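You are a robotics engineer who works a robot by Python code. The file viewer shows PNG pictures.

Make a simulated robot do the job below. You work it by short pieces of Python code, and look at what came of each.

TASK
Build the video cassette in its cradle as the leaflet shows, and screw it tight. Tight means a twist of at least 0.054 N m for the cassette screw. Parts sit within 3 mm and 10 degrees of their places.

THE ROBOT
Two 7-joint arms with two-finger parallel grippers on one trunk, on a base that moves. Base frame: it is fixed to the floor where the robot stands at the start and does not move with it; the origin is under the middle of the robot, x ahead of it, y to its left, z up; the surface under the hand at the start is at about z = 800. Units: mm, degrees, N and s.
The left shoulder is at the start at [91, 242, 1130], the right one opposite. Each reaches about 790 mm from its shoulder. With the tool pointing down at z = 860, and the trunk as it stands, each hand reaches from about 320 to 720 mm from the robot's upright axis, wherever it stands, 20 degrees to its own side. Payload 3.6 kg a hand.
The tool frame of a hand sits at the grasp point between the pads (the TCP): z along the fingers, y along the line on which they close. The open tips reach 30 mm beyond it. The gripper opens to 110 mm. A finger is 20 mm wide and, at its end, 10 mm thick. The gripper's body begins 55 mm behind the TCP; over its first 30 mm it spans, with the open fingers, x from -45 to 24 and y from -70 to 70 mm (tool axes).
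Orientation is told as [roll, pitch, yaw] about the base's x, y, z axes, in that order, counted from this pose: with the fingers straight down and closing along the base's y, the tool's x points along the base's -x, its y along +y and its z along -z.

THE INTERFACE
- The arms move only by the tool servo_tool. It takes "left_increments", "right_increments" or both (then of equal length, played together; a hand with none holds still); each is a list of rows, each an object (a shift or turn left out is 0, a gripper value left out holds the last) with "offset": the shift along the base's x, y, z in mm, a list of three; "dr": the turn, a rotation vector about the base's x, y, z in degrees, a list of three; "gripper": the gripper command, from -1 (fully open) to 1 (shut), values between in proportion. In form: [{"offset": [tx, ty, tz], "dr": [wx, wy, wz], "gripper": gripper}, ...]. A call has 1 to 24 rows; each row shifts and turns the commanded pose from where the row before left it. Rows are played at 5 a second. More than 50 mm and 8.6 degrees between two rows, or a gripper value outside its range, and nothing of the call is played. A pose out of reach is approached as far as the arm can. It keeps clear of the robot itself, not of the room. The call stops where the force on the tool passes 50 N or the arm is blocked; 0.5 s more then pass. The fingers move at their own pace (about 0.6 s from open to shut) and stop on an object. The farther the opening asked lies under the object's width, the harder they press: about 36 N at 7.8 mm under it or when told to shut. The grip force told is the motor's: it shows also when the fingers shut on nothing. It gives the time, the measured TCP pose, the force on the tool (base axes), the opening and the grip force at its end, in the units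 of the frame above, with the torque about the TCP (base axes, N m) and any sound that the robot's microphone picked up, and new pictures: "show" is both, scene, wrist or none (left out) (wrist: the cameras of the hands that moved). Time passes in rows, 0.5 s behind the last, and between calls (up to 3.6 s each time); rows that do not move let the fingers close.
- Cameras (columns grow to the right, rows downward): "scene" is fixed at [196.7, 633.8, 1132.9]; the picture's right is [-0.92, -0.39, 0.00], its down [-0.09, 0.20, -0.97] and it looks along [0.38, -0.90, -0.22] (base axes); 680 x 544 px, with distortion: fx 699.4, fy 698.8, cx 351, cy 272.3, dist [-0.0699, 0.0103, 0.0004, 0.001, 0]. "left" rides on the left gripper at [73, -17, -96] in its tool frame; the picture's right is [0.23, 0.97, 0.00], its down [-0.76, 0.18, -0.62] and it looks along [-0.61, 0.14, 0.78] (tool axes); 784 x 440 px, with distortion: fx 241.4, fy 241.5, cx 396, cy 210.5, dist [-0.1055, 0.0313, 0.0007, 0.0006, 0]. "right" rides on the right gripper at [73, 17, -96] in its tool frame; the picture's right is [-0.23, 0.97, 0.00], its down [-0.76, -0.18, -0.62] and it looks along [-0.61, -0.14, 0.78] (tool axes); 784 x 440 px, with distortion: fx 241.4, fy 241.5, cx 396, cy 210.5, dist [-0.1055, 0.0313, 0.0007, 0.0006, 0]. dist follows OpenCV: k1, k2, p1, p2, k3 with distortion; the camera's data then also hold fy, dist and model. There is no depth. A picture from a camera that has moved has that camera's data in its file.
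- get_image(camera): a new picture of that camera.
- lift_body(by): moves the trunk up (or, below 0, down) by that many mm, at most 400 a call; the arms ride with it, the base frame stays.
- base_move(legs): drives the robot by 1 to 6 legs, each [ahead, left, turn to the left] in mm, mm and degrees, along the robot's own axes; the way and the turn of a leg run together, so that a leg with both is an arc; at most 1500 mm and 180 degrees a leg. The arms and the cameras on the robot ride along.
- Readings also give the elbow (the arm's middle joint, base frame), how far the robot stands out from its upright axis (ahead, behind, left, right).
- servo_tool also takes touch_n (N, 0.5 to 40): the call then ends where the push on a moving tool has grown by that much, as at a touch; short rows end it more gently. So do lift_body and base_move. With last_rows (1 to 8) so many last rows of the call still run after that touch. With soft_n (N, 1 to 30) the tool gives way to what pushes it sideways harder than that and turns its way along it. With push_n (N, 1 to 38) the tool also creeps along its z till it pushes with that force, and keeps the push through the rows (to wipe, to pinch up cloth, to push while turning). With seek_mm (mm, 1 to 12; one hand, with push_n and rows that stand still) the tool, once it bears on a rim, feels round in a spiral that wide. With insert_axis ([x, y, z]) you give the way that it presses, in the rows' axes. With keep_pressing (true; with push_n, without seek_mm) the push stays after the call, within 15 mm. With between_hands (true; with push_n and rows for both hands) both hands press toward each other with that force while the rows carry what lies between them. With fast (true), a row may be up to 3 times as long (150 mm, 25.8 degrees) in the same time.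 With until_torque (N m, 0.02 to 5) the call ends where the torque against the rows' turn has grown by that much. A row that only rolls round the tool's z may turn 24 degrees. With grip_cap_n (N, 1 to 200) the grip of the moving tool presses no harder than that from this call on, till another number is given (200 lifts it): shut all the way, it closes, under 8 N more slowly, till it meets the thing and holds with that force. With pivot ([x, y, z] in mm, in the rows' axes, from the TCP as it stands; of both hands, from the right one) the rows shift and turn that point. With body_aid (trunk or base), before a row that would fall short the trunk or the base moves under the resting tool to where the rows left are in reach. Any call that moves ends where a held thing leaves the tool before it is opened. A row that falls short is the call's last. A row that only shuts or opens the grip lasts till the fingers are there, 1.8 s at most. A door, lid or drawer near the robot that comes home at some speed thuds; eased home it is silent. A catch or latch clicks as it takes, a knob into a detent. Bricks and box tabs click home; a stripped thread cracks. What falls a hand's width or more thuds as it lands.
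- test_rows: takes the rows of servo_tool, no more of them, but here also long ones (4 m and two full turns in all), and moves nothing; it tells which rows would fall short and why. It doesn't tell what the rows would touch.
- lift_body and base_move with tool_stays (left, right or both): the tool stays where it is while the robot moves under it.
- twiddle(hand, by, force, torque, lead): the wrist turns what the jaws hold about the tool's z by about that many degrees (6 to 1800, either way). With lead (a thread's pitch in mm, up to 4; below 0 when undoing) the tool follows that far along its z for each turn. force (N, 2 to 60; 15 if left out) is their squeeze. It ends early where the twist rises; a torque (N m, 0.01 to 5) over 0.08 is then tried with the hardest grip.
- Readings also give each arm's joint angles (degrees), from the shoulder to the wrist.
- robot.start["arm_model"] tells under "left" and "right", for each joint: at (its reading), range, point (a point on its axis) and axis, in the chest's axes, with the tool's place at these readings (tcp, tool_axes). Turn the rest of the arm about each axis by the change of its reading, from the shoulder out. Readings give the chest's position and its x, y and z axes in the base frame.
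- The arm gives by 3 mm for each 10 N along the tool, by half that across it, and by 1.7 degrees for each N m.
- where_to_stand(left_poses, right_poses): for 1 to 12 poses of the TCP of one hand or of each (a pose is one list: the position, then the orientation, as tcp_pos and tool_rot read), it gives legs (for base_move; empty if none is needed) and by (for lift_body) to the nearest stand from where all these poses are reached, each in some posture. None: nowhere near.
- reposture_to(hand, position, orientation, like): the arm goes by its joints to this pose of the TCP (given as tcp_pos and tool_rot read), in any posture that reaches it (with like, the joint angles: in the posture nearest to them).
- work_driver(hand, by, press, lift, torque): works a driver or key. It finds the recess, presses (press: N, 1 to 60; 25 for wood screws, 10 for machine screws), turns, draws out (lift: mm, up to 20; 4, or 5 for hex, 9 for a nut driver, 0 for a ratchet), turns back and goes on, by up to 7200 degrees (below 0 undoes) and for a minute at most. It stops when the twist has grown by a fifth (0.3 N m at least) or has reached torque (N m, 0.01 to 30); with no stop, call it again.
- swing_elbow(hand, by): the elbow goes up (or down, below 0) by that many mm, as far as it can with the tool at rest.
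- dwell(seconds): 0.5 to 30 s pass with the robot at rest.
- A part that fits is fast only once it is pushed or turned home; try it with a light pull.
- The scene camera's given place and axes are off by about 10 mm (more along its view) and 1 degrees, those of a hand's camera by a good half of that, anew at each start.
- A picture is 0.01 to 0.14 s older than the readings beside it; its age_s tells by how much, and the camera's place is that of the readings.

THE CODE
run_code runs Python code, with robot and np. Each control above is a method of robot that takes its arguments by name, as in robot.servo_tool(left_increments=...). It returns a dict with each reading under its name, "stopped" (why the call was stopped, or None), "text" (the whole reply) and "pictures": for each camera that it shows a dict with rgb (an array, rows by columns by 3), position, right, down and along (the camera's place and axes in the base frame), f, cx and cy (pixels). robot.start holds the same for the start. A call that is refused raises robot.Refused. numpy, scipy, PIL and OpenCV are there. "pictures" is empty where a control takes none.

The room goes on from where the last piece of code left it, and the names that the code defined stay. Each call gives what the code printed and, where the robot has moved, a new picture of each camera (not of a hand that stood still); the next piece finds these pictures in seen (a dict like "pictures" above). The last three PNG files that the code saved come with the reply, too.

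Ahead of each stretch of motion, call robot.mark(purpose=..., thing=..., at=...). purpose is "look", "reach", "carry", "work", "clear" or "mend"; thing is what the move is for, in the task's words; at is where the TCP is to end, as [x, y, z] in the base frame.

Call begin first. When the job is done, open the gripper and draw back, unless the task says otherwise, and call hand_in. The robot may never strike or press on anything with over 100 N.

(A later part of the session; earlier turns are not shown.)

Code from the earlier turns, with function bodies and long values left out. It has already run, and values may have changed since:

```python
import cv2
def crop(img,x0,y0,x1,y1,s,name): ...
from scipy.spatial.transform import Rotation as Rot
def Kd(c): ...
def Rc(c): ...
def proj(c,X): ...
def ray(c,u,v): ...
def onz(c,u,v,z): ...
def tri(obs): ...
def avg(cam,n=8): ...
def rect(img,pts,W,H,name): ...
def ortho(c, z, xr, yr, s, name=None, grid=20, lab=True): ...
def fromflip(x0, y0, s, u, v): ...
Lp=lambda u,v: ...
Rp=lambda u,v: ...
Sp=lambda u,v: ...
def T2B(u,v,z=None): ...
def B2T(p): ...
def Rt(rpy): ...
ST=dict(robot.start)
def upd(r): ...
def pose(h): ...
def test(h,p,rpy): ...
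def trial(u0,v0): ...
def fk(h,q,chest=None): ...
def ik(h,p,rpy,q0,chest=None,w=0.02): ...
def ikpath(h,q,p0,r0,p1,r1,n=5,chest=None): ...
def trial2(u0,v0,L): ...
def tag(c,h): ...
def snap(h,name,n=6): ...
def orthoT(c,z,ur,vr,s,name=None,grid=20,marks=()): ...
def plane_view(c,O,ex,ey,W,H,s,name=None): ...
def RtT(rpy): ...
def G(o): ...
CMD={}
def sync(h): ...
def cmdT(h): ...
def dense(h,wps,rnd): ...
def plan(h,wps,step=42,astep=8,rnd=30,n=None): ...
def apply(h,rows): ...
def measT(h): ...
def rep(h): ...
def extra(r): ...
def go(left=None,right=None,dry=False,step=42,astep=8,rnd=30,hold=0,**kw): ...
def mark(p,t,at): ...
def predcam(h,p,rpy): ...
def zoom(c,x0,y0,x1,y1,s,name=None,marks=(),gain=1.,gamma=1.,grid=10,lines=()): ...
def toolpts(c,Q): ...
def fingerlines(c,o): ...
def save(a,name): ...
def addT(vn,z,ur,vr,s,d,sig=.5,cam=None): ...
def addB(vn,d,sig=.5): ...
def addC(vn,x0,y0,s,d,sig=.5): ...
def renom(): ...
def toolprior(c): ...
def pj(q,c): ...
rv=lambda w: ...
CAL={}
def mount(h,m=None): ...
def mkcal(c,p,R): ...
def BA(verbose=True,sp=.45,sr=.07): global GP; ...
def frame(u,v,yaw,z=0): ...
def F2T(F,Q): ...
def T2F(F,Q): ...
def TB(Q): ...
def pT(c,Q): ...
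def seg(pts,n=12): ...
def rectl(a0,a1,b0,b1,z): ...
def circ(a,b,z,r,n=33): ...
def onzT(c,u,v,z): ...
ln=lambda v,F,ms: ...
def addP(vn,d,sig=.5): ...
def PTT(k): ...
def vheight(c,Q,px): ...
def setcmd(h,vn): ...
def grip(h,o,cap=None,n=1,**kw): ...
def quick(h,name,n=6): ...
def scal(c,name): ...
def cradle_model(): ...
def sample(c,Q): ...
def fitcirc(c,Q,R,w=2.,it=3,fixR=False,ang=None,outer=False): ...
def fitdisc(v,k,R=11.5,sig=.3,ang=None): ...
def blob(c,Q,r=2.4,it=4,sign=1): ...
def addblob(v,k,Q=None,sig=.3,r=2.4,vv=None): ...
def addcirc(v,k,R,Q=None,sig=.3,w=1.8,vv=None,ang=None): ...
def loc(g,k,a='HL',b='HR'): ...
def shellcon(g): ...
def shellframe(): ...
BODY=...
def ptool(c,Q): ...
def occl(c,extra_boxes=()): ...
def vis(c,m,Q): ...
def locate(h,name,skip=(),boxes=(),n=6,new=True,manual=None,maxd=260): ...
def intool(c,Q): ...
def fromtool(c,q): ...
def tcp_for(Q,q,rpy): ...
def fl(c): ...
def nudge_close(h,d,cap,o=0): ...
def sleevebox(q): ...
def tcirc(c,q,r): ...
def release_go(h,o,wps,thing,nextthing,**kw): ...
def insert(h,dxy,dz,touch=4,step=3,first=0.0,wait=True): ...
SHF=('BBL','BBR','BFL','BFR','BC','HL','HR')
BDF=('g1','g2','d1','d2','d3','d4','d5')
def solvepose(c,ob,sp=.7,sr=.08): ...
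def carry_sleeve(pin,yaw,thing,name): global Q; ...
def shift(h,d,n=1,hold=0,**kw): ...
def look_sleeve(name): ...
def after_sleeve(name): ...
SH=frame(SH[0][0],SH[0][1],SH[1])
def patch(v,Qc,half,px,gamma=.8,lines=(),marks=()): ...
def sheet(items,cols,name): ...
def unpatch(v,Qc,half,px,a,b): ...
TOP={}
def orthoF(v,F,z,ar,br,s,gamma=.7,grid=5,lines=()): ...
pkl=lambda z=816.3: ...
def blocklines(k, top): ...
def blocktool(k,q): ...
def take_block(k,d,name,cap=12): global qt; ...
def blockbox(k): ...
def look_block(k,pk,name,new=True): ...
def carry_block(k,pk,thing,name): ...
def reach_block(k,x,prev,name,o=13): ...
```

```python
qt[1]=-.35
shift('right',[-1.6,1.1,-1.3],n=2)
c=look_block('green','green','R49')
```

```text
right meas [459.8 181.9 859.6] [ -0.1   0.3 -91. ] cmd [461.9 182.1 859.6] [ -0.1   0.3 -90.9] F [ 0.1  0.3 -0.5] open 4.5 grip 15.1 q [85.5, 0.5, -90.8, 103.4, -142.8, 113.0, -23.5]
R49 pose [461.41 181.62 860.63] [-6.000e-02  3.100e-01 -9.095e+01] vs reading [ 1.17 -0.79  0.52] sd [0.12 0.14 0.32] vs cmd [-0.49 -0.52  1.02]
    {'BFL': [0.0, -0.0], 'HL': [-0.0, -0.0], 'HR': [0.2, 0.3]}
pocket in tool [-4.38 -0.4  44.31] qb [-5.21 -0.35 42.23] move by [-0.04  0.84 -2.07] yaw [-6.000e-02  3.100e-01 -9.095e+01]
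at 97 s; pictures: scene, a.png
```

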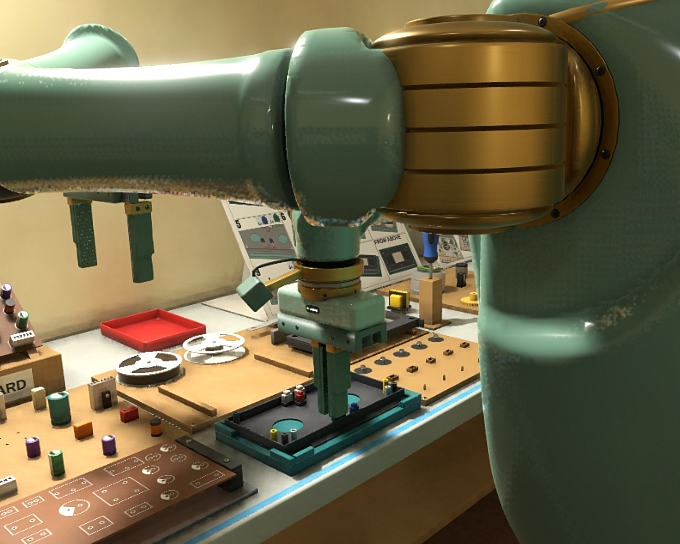

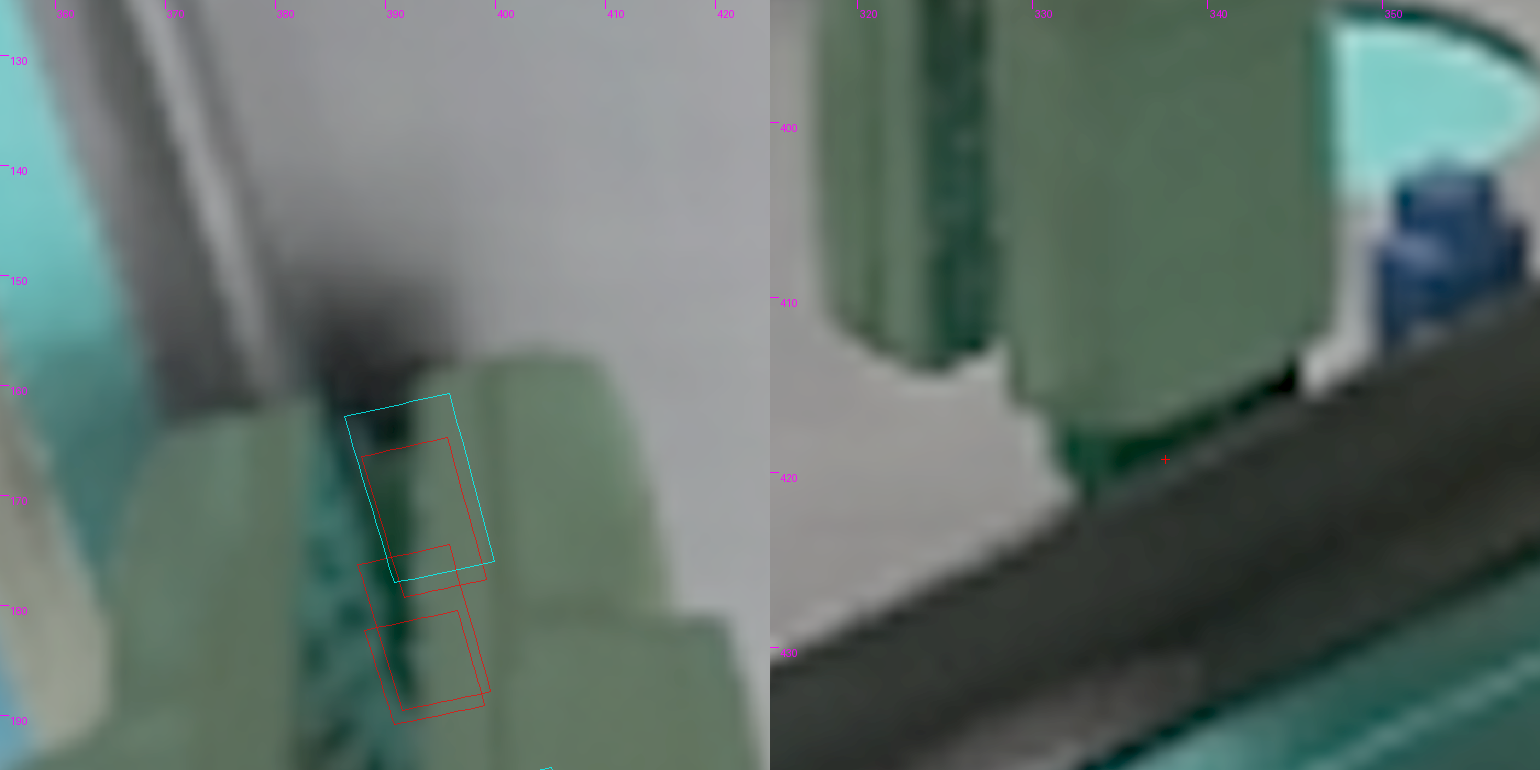

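```python
insert('right',(0.1,0.6),6.3,touch=5,first=.8,step=1.5)
c=look_block('green','green','R50')
```

```text
>> right joints allow a turn about the tool's z of: [210.0, -170.0]
right meas [461.1 184.5 854.7] [ -0.1   0.2 -91. ] cmd [461.5 182.2 854.3] [ -0.1   0.3 -91. ] F [ 0.5 -1.3  0.6] open 4.5 grip 14.4 q [85.0, 0.3, -91.3, 102.8, -143.1, 112.4, -23.4]
R50 pose [461.23 182.6  854.98] [ -0.1   0.2 -91. ] vs reading [-0.04 -1.09  0.27] sd [0.12 0.13 0.29] vs cmd [-0.28  0.38  0.64]
    {'BFL': [0.0, 0.0], 'HL': [-0.1, 0.0], 'HR': [0.1, 0.1]}
pocket in tool [-5.25 -0.18 38.66] qb [-5.21 -0.35 42.23] move by [ 0.17 -0.05  3.57] yaw [ -0.1   0.2 -91. ]
at 98 s; pictures: scene, right, a.png
```

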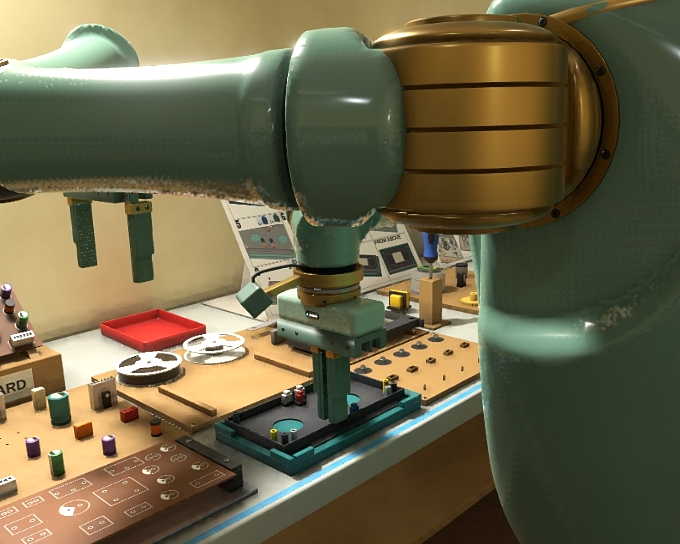

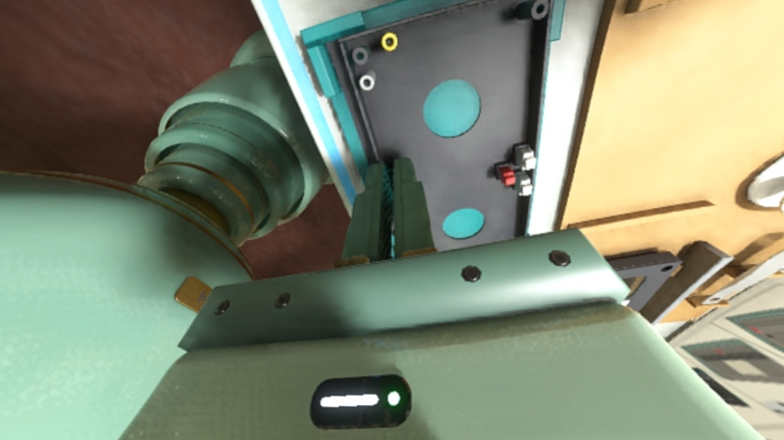

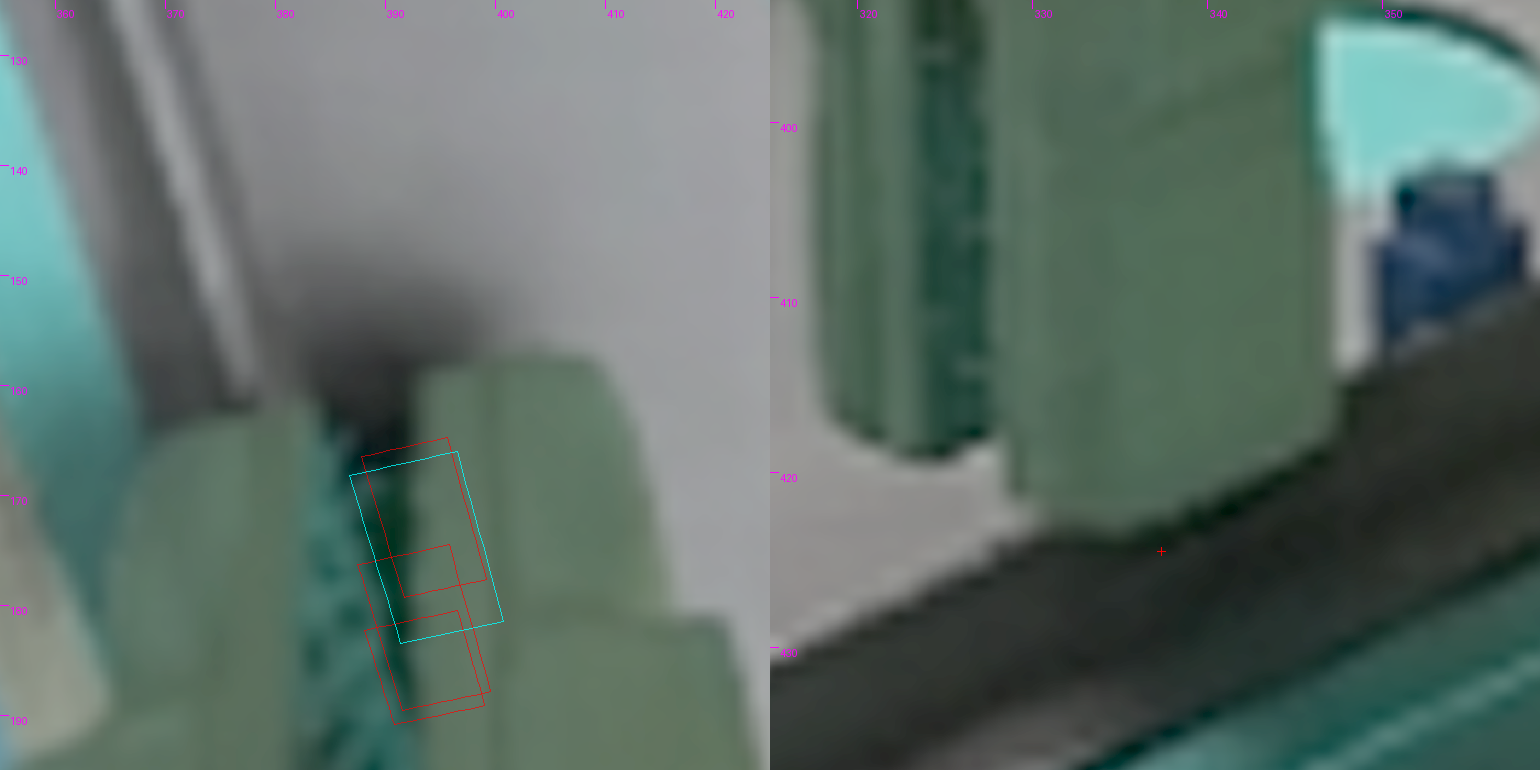

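```python
TF=frame(0,0,0)
sheet([orthoF(v,TF,823,(705,815),(55,265),3.6,gamma=2.5,grid=10) for v in('L3','L4','L8','L2','R3','S0')],2,'a.png')
for v in('L2','L3','L4','L8','L1'):
    for z in(821,823,825): 
        Q,R,e,fr=fitcirc(CAL[v],[761,211,z],44,4,it=4); print(v,z,Q.round(1),round(R,2),round(e,2),round(fr,2))
zoom(CAL['S8'],108,322,255,392,10,'b.png',gamma=2);
```

```text
L2 821 [763.8 213.7 821. ] 44.11 0.4 0.9
L2 823 [762.2 213.7 823. ] 43.8 0.48 0.93
L2 825 [760.5 213.2 825. ] 43.83 0.38 0.93
L3 821 [764.2 213.  821. ] 43.93 0.22 0.98
L3 823 [762.5 213.3 823. ] 43.42 0.21 0.98
L3 825 [761.  213.6 825. ] 42.9 0.21 0.98
L4 821 [761.5 212.3 821. ] 40.95 0.52 0.78
L4 823 [762.8 213.3 823. ] 43.41 0.14 0.97
L4 825 [760.8 213.7 825. ] 42.71 0.15 0.98
L8 821 [763.7 212.8 821. ] 44.12 0.27 0.98
L8 823 [763.  213.9 823. ] 43.88 0.28 1.0
L8 825 [762.4 215.  825. ] 43.53 0.34 0.98
L1 821 [763.1 213.3 821. ] 44.08 0.48 0.87
L1 823 [761.8 213.2 823. ] 44.06 0.47 0.9
L1 825 [760.5 213.1 825. ] 43.89 0.47 0.9
at 98 s; pictures: a.png, b.png
```

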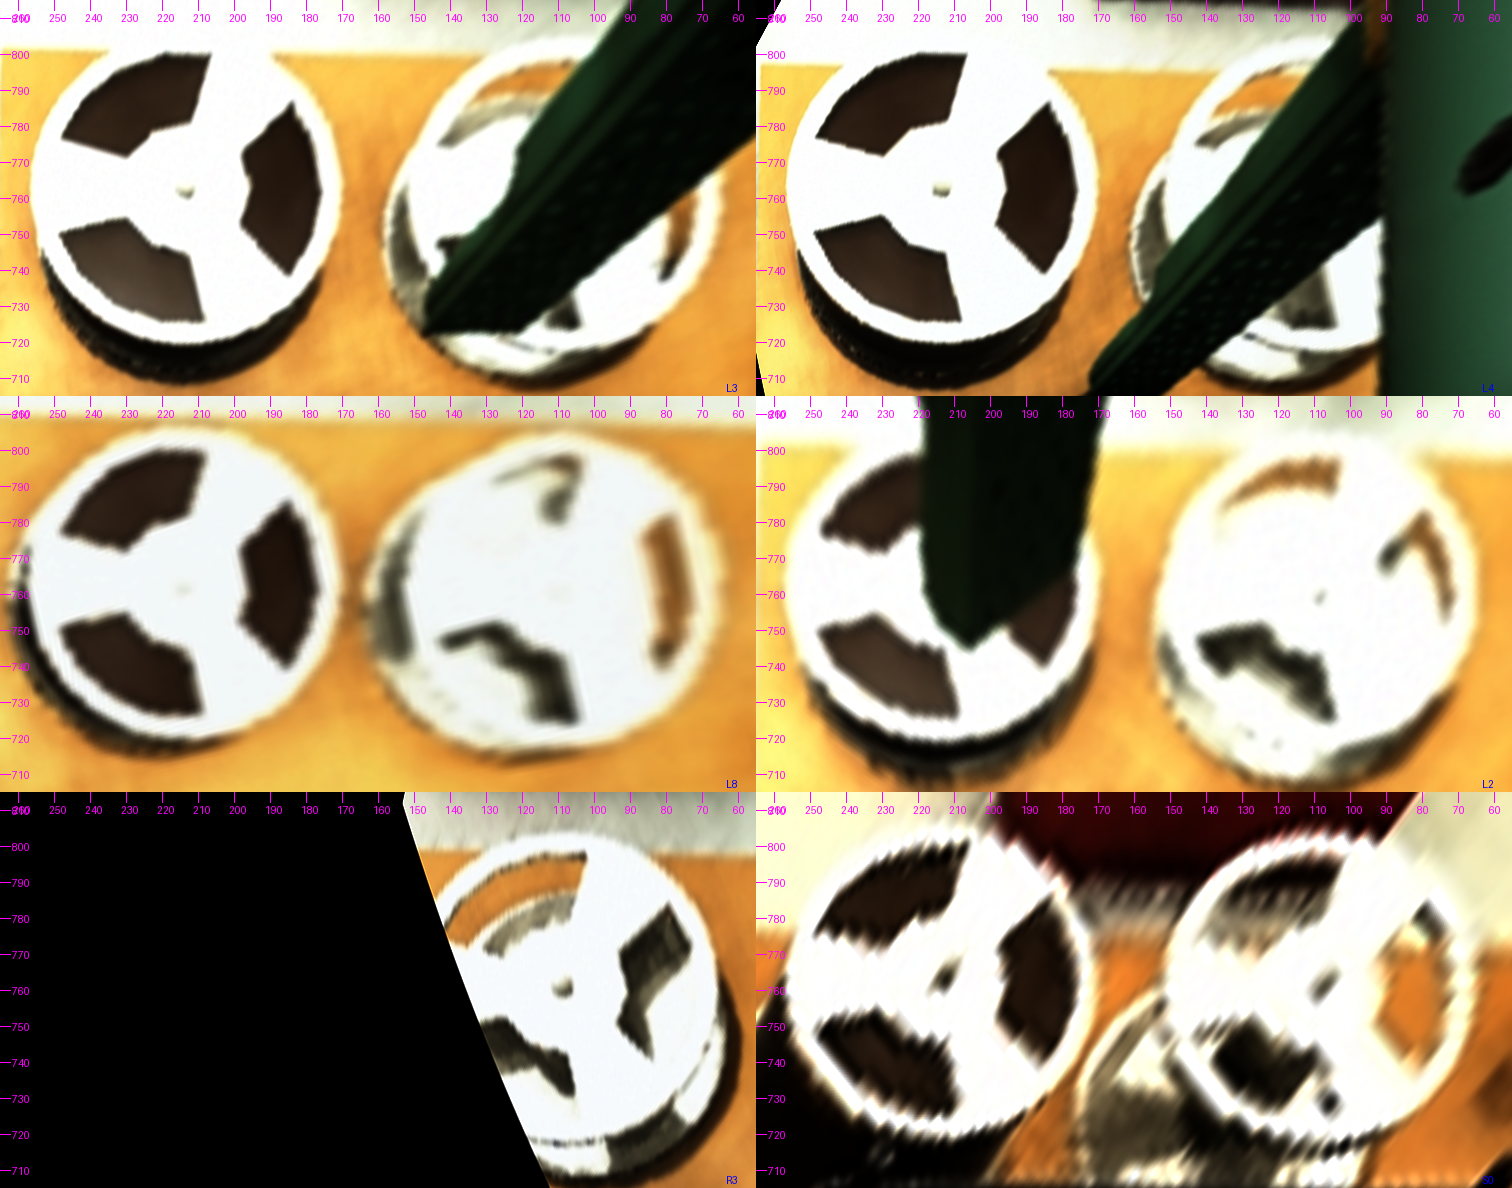

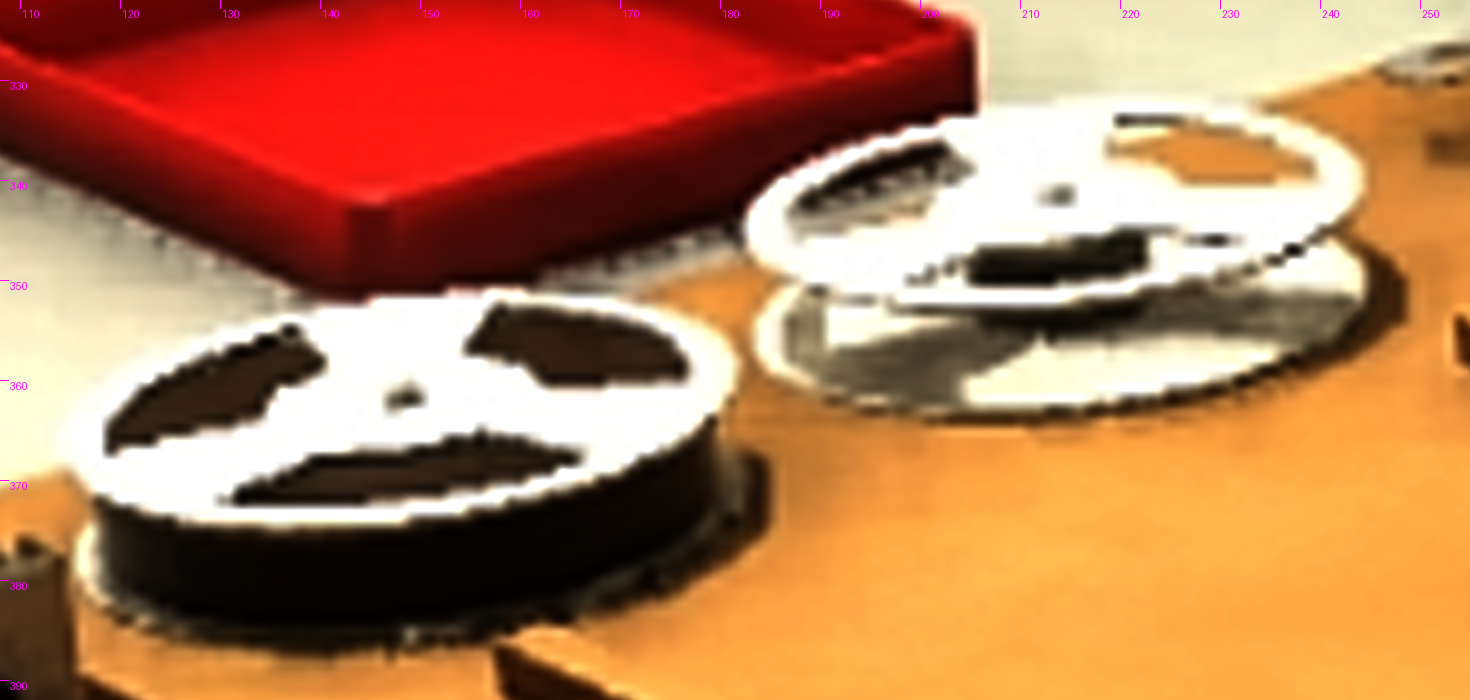

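```python
RF=np.array([762.8,213.4,822.8]); RE=np.array([760.7,108.5,822.8])
def testT(h,wps):
    rows=[]; p,R=CMD[h]
    for w in wps:
        p1=T2B(*w[0]); R1_=RtT(w[1]); rows.append({'offset':[float(x) for x in p1-p],'dr':[float(x) for x in Rot.from_matrix(R1_@R.T).as_rotvec(degrees=True)]}); p,R=p1,R1_
    return robot.test_rows(**{h+'_increments':rows})['text']
setcmd('left','L8')
for yaw in(-90,):
    print('L full',testT('left',[((762.8,213.4,890),(0,0,yaw)),((762.8,213.4,849),(0,0,yaw))]))
    print('L empty',testT('left',[((760.7,108.5,890),(0,0,yaw)),((760.7,108.5,849),(0,0,yaw))]))
    print('R empty',testT('right',[((461,182,900),(0,0,yaw)),((760.7,108.5,890),(0,0,yaw)),((760.7,108.5,849),(0,0,yaw))]))
    print('R spring',testT('right',[((461,182,900),(0,0,yaw)),((774,-23,880),(0,0,yaw)),((774,-23,845),(0,0,yaw))]))
    print('L spring',testT('left',[((774,-23,880),(0,0,yaw)),((774,-23,845),(0,0,yaw))]))
print(ST['chest position'],ST['trunk travel left (down, up)'],B2T(ST['robot x, y, heading']))
```

```text
L full every row is in reach
L empty left hand would fall short: row 1, 2 (row 1: the arm would meet the other arm; short by 30.0 mm and 0.0 degrees; the last pose is in reach with the trunk moved by -150.0 mm; with body_aid the robot looks for a place from which the rows are in reach)
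R empty right hand would fall short: row 2, 3 (row 2: the arm is stretched; short by 16.0 mm and 0.0 degrees; the last pose is in reach with the trunk moved by -150.0 mm; with body_aid the robot looks for a place from which the rows are in reach)
R spring every row is in reach
L spring left hand would fall short: row 1, 2 (row 1: the arm would meet the other arm; short by 146.0 mm and 0.0 degrees; no clear posture reaches the last pose from here; it does with the base 100.0 mm ahead and 0.0 to the left and the trunk moved by -150.0; with body_aid the robot looks for a place from which the rows are in reach)
[202.7, 48.3, 1135.3] [-247.0, 516.0] [106.0053169  109.73464717 -18.4       ]
at 98 s; pictures: scene
```

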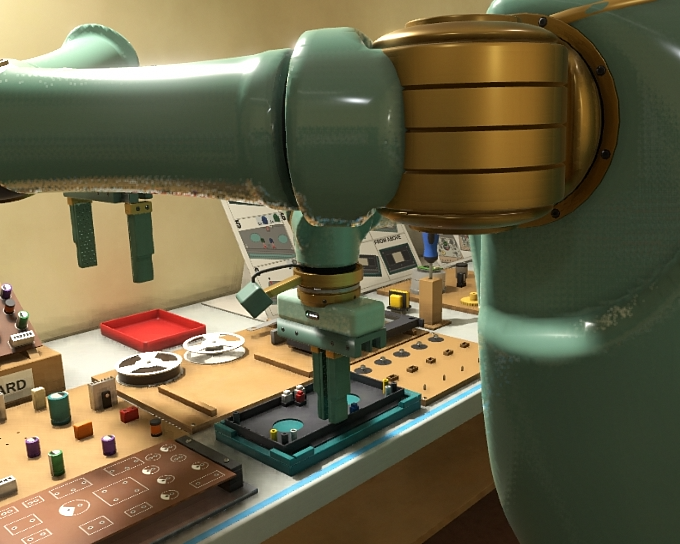

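```python
def testS(h,wps,du=0,dv=0): return testT(h,[((w[0][0]-du,w[0][1]-dv,w[0][2]),w[1]) for w in wps])
for du in(0,35):
    print('== du',du)
    print('R empty',testS('right',[((461,182,900),(0,0,-90)),((760.7,108.5,890),(0,0,-90)),((760.7,108.5,849),(0,0,-90))],du)[:150])
    for n,(u,v) in dict(FL=(464,248),BL=(541,247),C=(464,164),FR=(461,79)).items():
        print(n,testS('right',[((500,60,1000),(0,0,-90)),((u,v,1000),(0,0,-90)),((u,v,1000),(0,0,-170)),((u,v,1000),(0,0,-90)),((u,v,1000),(0,0,-10)),((u,v,1000),(0,0,30))],du)[:200])
    print('door',testS('right',[((461,182,900),(0,0,-90)),((450,164,900),(0,0,-90)),((450,164,855),(0,0,-90))],du)[:150])
```

```text
== du 0
R empty right hand would fall short: row 2, 3 (row 2: the arm is stretched; short by 16.0 mm and 0.0 degrees; the last pose is in reach with the trunk moved b
FL every row is in reach
BL every row is in reach
C every row is in reach
FR every row is in reach
door every row is in reach
== du 35
R empty every row is in reach
FL every row is in reach
BL every row is in reach
C every row is in reach
FR every row is in reach
door every row is in reach
at 98 s; pictures: scene
```

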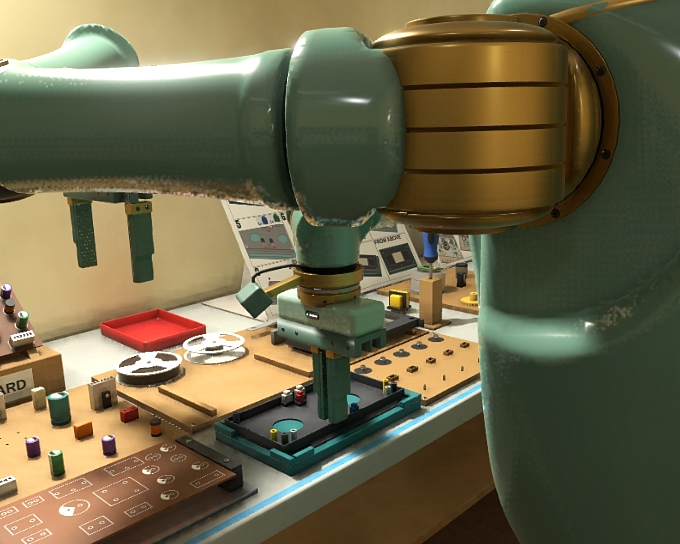

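```python
p,r_=cmdT('right'); mark('clear','green block',(p[0],p[1],895))
rows=[{'gripper':G(13)},{'offset':[0,0,10]},{'offset':[0,0,18]},{'offset':[0,0,12]}]
r=upd(robot.servo_tool(right_increments=rows)); apply('right',rows)
mark('reach','empty reel',(760.7,108.5,849.5))
b0=np.array(ST['robot x, y, heading'])
r=upd(robot.base_move(legs=[[38,0,0]])); extra(r); print(r['stopped'],b0,ST['robot x, y, heading'],ST['stands out'])
for h,n in(('left','L9'),('right','R51')): quick(h,n,3)
setcmd('left','L9'); c=locate('right','R51',new=False,skip=BDF); p,r_=cmdT('right')
wp=[((640,130,905),(0,0,-91),100),((760.7,108.5,895),),((760.7,108.5,868),)]
go(right=wp,dry=True)
S=scal(avg('scene',6),'S9'); zoom(S,215,360,415,460,7,'a.png',gamma=.6);
```

```text
None [135.1  70.9 -18.4] [176.0, 59.9, -18.5] [656.0, 282.0, 444.0, 295.0]
R51 pose [500.31 182.79 895.53] [ -0.12   0.26 -90.98] vs reading [-0.23 -0.69 -0.32] sd [0.16 0.15 0.31] vs cmd [39.08  0.2   0.56]
    {'BBL': [-0.1, -0.1], 'BBR': [0.0, -0.3], 'BFL': [0.2, -0.1], 'HL': [-0.1, 0.5]}
9 rows every row is in reach
at 100 s; pictures: scene, right, left, a.png
```

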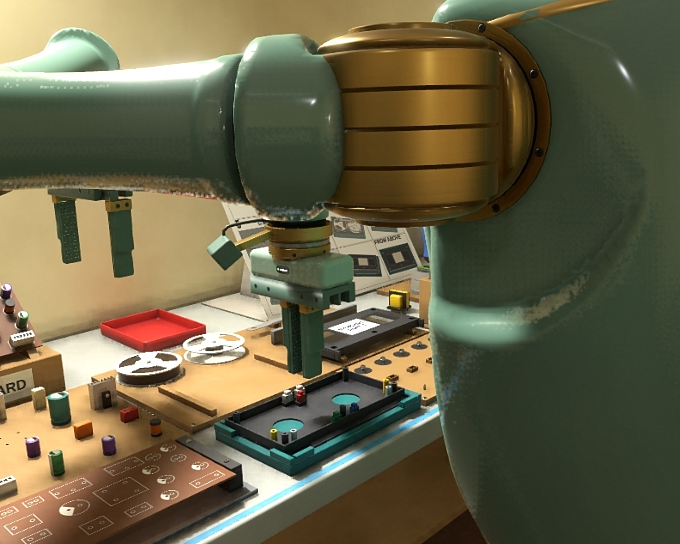

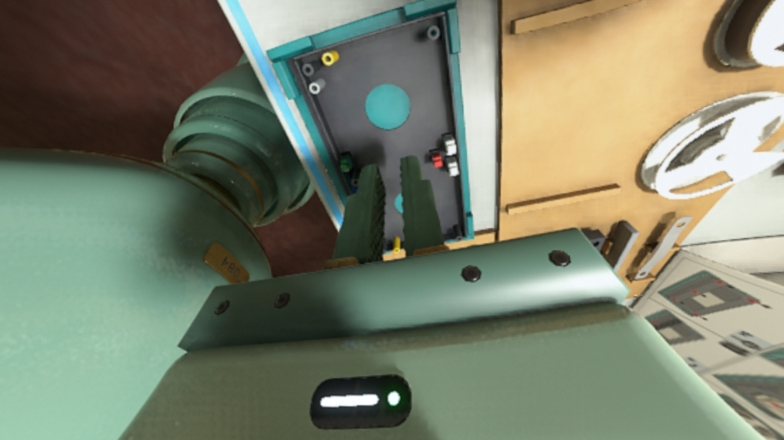

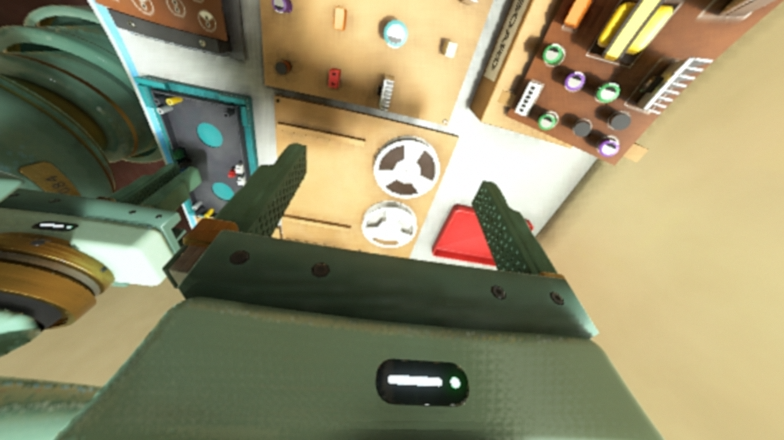

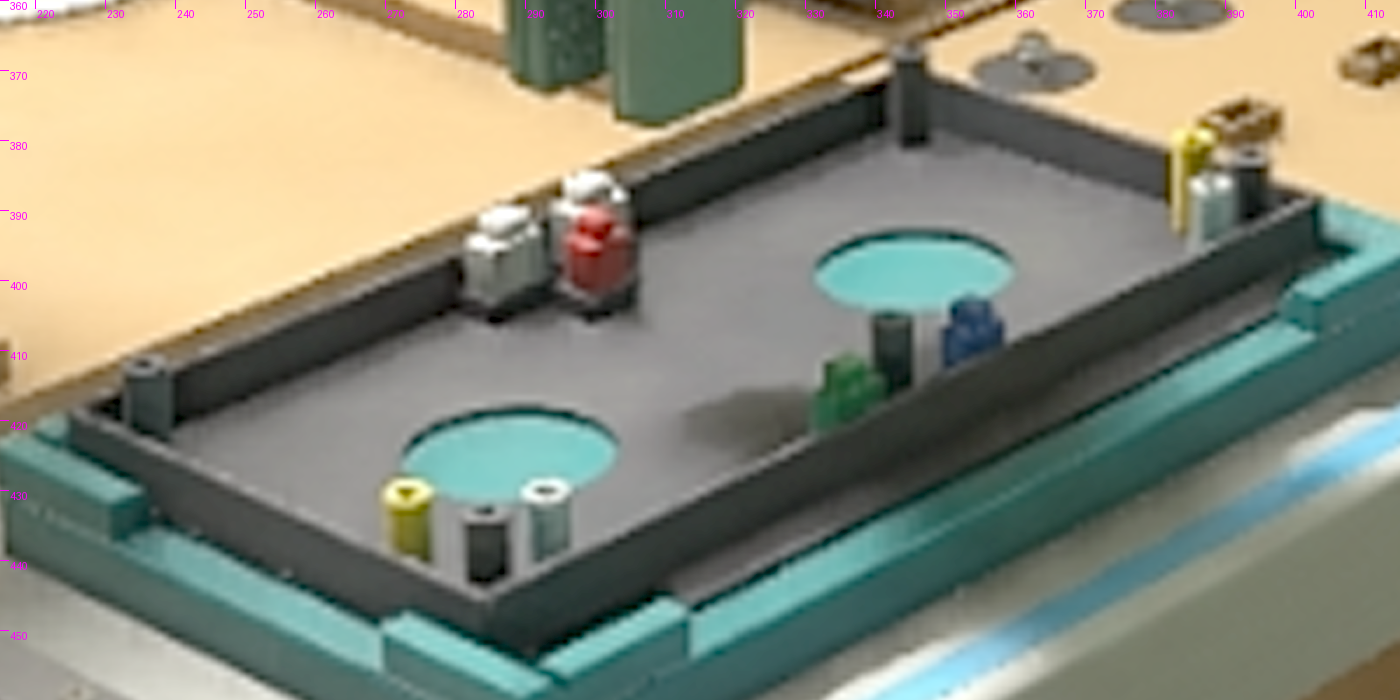

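```python
wp=[((640,130,905),(0,0,-91),98),((760.7,108.5,895),),((760.7,108.5,866),)]
go(right=wp,rnd=25,hold=1)
c=quick('right','R52')
for z in(822,823,824): 
    Q,R,e,fr=fitcirc(c,RE*[1,1,0]+[0,0,z],43.3,2.5,it=4,ang=np.r_[0:360:6.]); print(z,Q.round(1),round(R,2),round(e,2),round(fr,2))
zoom(c,270,60,560,270,5,'a.png',gamma=2,lines=[pT(c,circ(*RE,43.3)),pT(c,circ(*RE,2.3)),pT(c,circ(*RF,43.3))]);
```

```text
>> right joints allow a turn about the tool's z of: [250.0, -100.0]
right meas [761.2 106.9 864.6] [ -0.1   0.1 -90.9] cmd [760.7 108.5 866. ] [  0.   0. -91.] F [-0.1 -0.7 -0.1] open 97.8 grip 0.0 q [93.6, -4.3, -90.8, 41.6, -126.2, 101.1, -74.1]
822 [761.1 107.6 822. ] 43.53 0.18 0.98
823 [761.3 108.1 823. ] 43.21 0.16 0.98
824 [761.4 108.6 824. ] 42.9 0.16 0.98
at 103 s; pictures: scene, right, a.png
```

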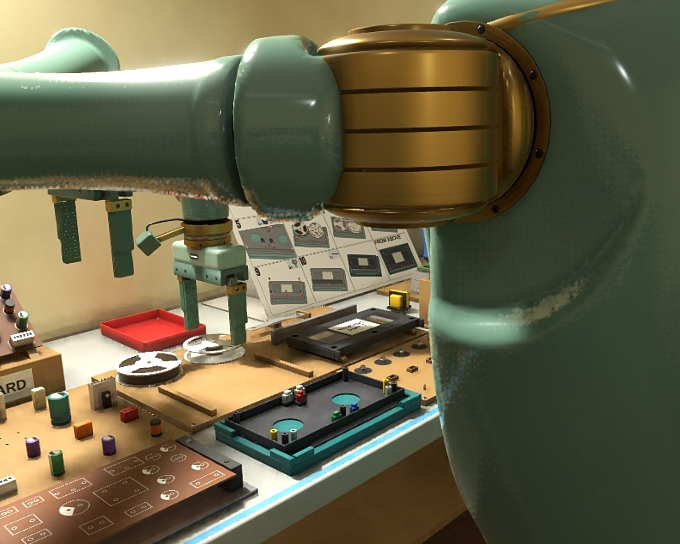

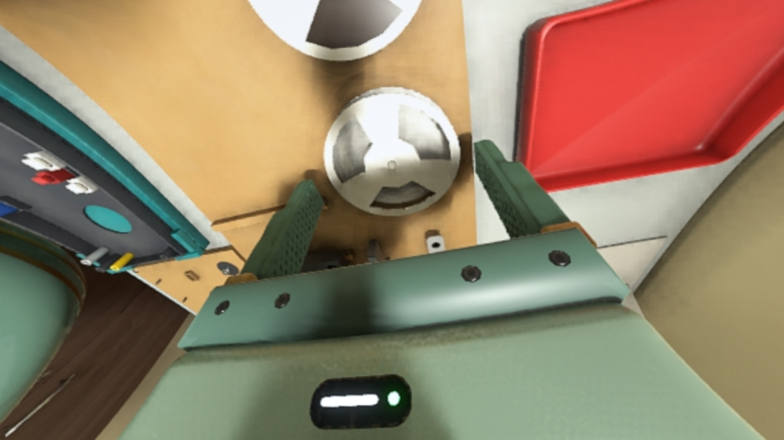

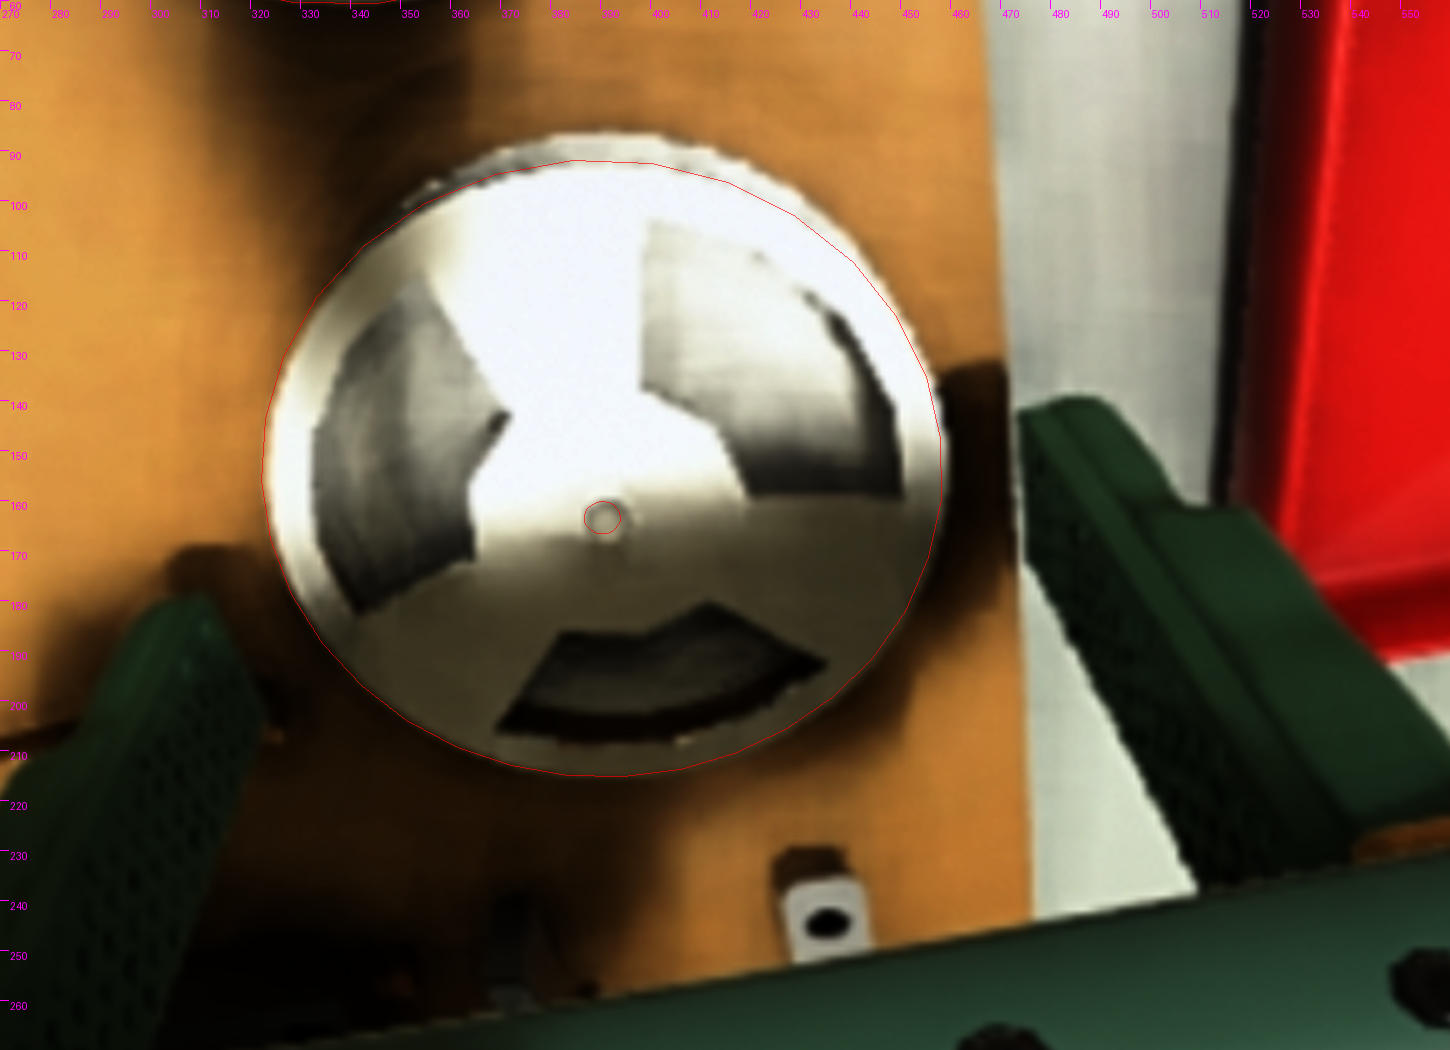

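```python
RE=np.array([761.3,108.0,822.8]); setcmd('right','R52')
go(right=[((761.3,108.0,849.2),(0,0,-91))],step=9)
c=quick('right','R53'); setcmd('right','R53')
def reel_in(c,Q,R0=43.3):
    # centre of a flange of known radius: the height follows from the radius
    m=occl(c); Q=np.array(Q,float)
    for i in range(3):
        ang=np.arange(0,360,6.); ok=vis(c,m,circ(*Q,R0+1.5,61)[:60])&vis(c,m,circ(*Q,R0-1.5,61)[:60])
        Q,R,e,fr=fitcirc(c,Q,R0,2.5 if i==0 else 1.5,ang=ang[ok]); C=B2T(c['position']); Qr=C+(Q-C)*R0/R
        if i<2: Q=Qr
    print('reel',Qr.round(2),'in tool',intool(c,Qr).round(2),'fit',round(e,2),round(fr,2),ok.mean().round(2)); return Qr
Qr=reel_in(c,RE)
```

```text
>> right joints allow a turn about the tool's z of: [250.0, -100.0]
right meas [760.6 109.4 850.7] [ -0.1   0.1 -90.9] cmd [761.3 108.  849.2] [  0.   0. -91.] F [-0.3 -0.5  0.2] open 97.8 grip 0.0 q [92.2, -5.5, -91.0, 39.3, -126.3, 99.5, -74.4]
reel [760.79 108.63 822.73] in tool [-0.71 -0.37 27.34] fit 0.12 0.98 1.0
at 104 s; pictures: scene, right
```

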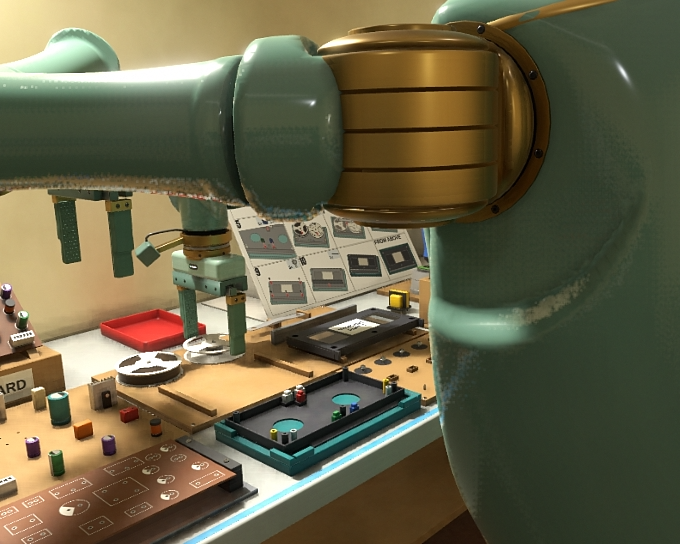

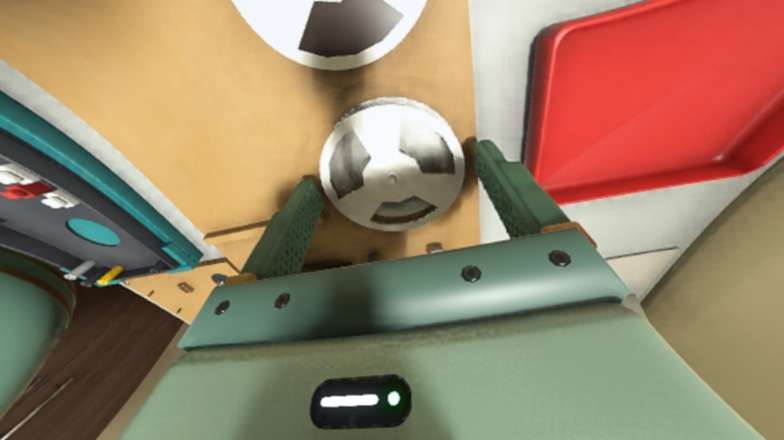

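```python
nudge_close('right',[-0.2,-0.4,-1.7],12)
c=quick('right','R54'); setcmd('right','R54'); Qr=reel_in(c,Qr); qr=intool(c,Qr)
```

```text
>> right joints allow a turn about the tool's z of: [250.0, -100.0]
right meas [760.7 109.6 848.3] [  0.2  -0.2 -91. ] cmd [761.  108.9 848.4] [ -0.    0.1 -90.9] F [ 1.  -0.7  2. ] open 85.0 grip 9.5 q [92.1, -5.7, -91.3, 39.2, -126.5, 99.4, -74.2]
reel [761.03 109.19 822.25] in tool [ 2.000e-02 -2.600e-01  2.621e+01] fit 0.16 0.96 0.82
at 105 s; pictures: scene, right
```

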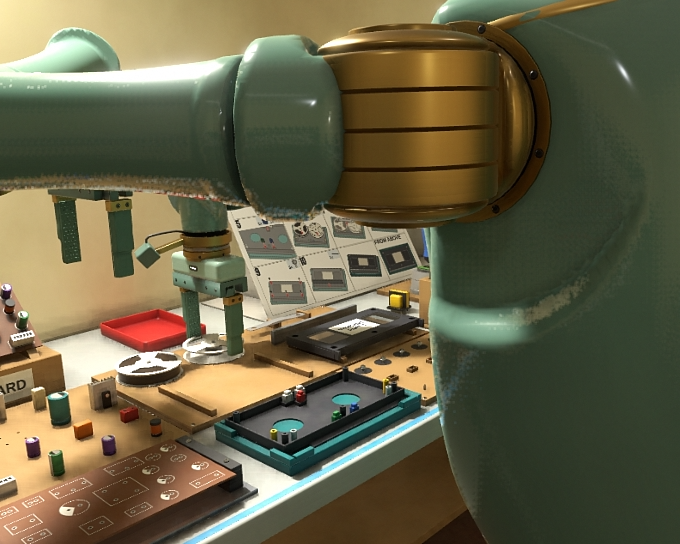

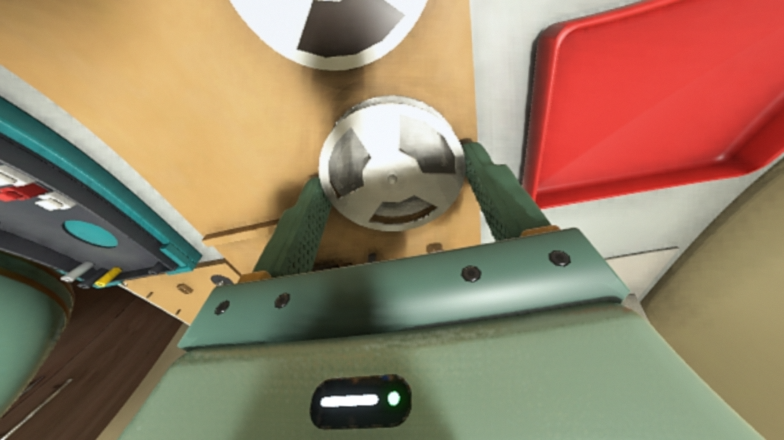

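```python
Qh=F2T(SH,(0,-45.03,811.3)); tg=tcp_for(Qh+[.2,.8,831.5+17-811.3],qr,(0,0,-91)); print(tg)
p,r_=cmdT('right'); mark('carry','empty reel',tg-[0,0,21])
go(right=[((p[0],p[1],p[2]+8),),((p[0],p[1],892),),((tg[0],tg[1],892),(0,0,-91)),(tg,)],step=30,rnd=16,hold=1)
reelbox=[((qr[0]-45,qr[0]+45),(-45,45),(qr[2]-1,qr[2]+17))]
def occl(c,extra_boxes=()):
    m=np.zeros(c['rgb'].shape[:2],np.uint8); cv2.fillPoly(m,[np.int32(BODY[c['hand']])],1); o=c['open']/2
    bx=[((-10.5,10.5),(s*(o-.3),s*(o+w)),zz) for s in(-1,1) for w,zz in((10.5,(10,31)),(18,(-50,14)))]+list(extra_boxes)
    for b in bx:
        Q=b if isinstance(b,np.ndarray) else [[x,y,z] for x in b[0] for y in b[1] for z in b[2]]
        cv2.fillPoly(m,[cv2.convexHull(np.int32(np.round(ptool(c,Q))))],1)
    return m
def reelbox(): return [np.vstack([circ(qr[0],qr[1],qr[2],44),circ(qr[0],qr[1],qr[2]+16,44)])]
c=locate('right','R55',boxes=reelbox(),skip=BDF)
Qr=reel_in(c,fromtool(c,qr)); qr=intool(c,Qr); print('move by',(Qh-Qr).round(2))
zoom(c,270,20,560,270,4.5,'a.png',gamma=.8,lines=[pT(c,circ(*Qr,43.3))],marks=pT(c,[PTT(k) for k in SHF]))
S=scal(avg('scene',6),'S9'); zoom(S,270,335,415,440,8,'b.png',gamma=1);
```

```text
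[501.81207282 118.91368654 874.70713012]
  >> right joints allow a turn about the tool's z of: [210.0, -170.0]
right meas [499.4 121.9 873.1] [  0.   -0.3 -91.1] cmd [501.8 118.9 874.7] [  0.   0. -91.] F [-0.5  0.  -0.4] open 84.9 grip 9.6 q [87.5, 11.3, -90.1, 115.0, -141.5, 114.4, -23.4]
R55 pose [499.46 120.97 873.81] [ 9.000e-02 -2.600e-01 -9.103e+01] vs reading [-0.53 -0.86  0.15] sd [0.23 0.17 0.42] vs cmd [-2.35  2.06 -0.9 ]
    {'BC': [0.2, 0.2], 'HL': [-0.5, -0.1]}
reel [499.21 120.92 847.55] in tool [ 0.06 -0.29 26.26] fit 0.21 0.9 0.82
move by [  2.14  -2.78 -36.25]
at 108 s; pictures: scene, right, a.png, b.png
```

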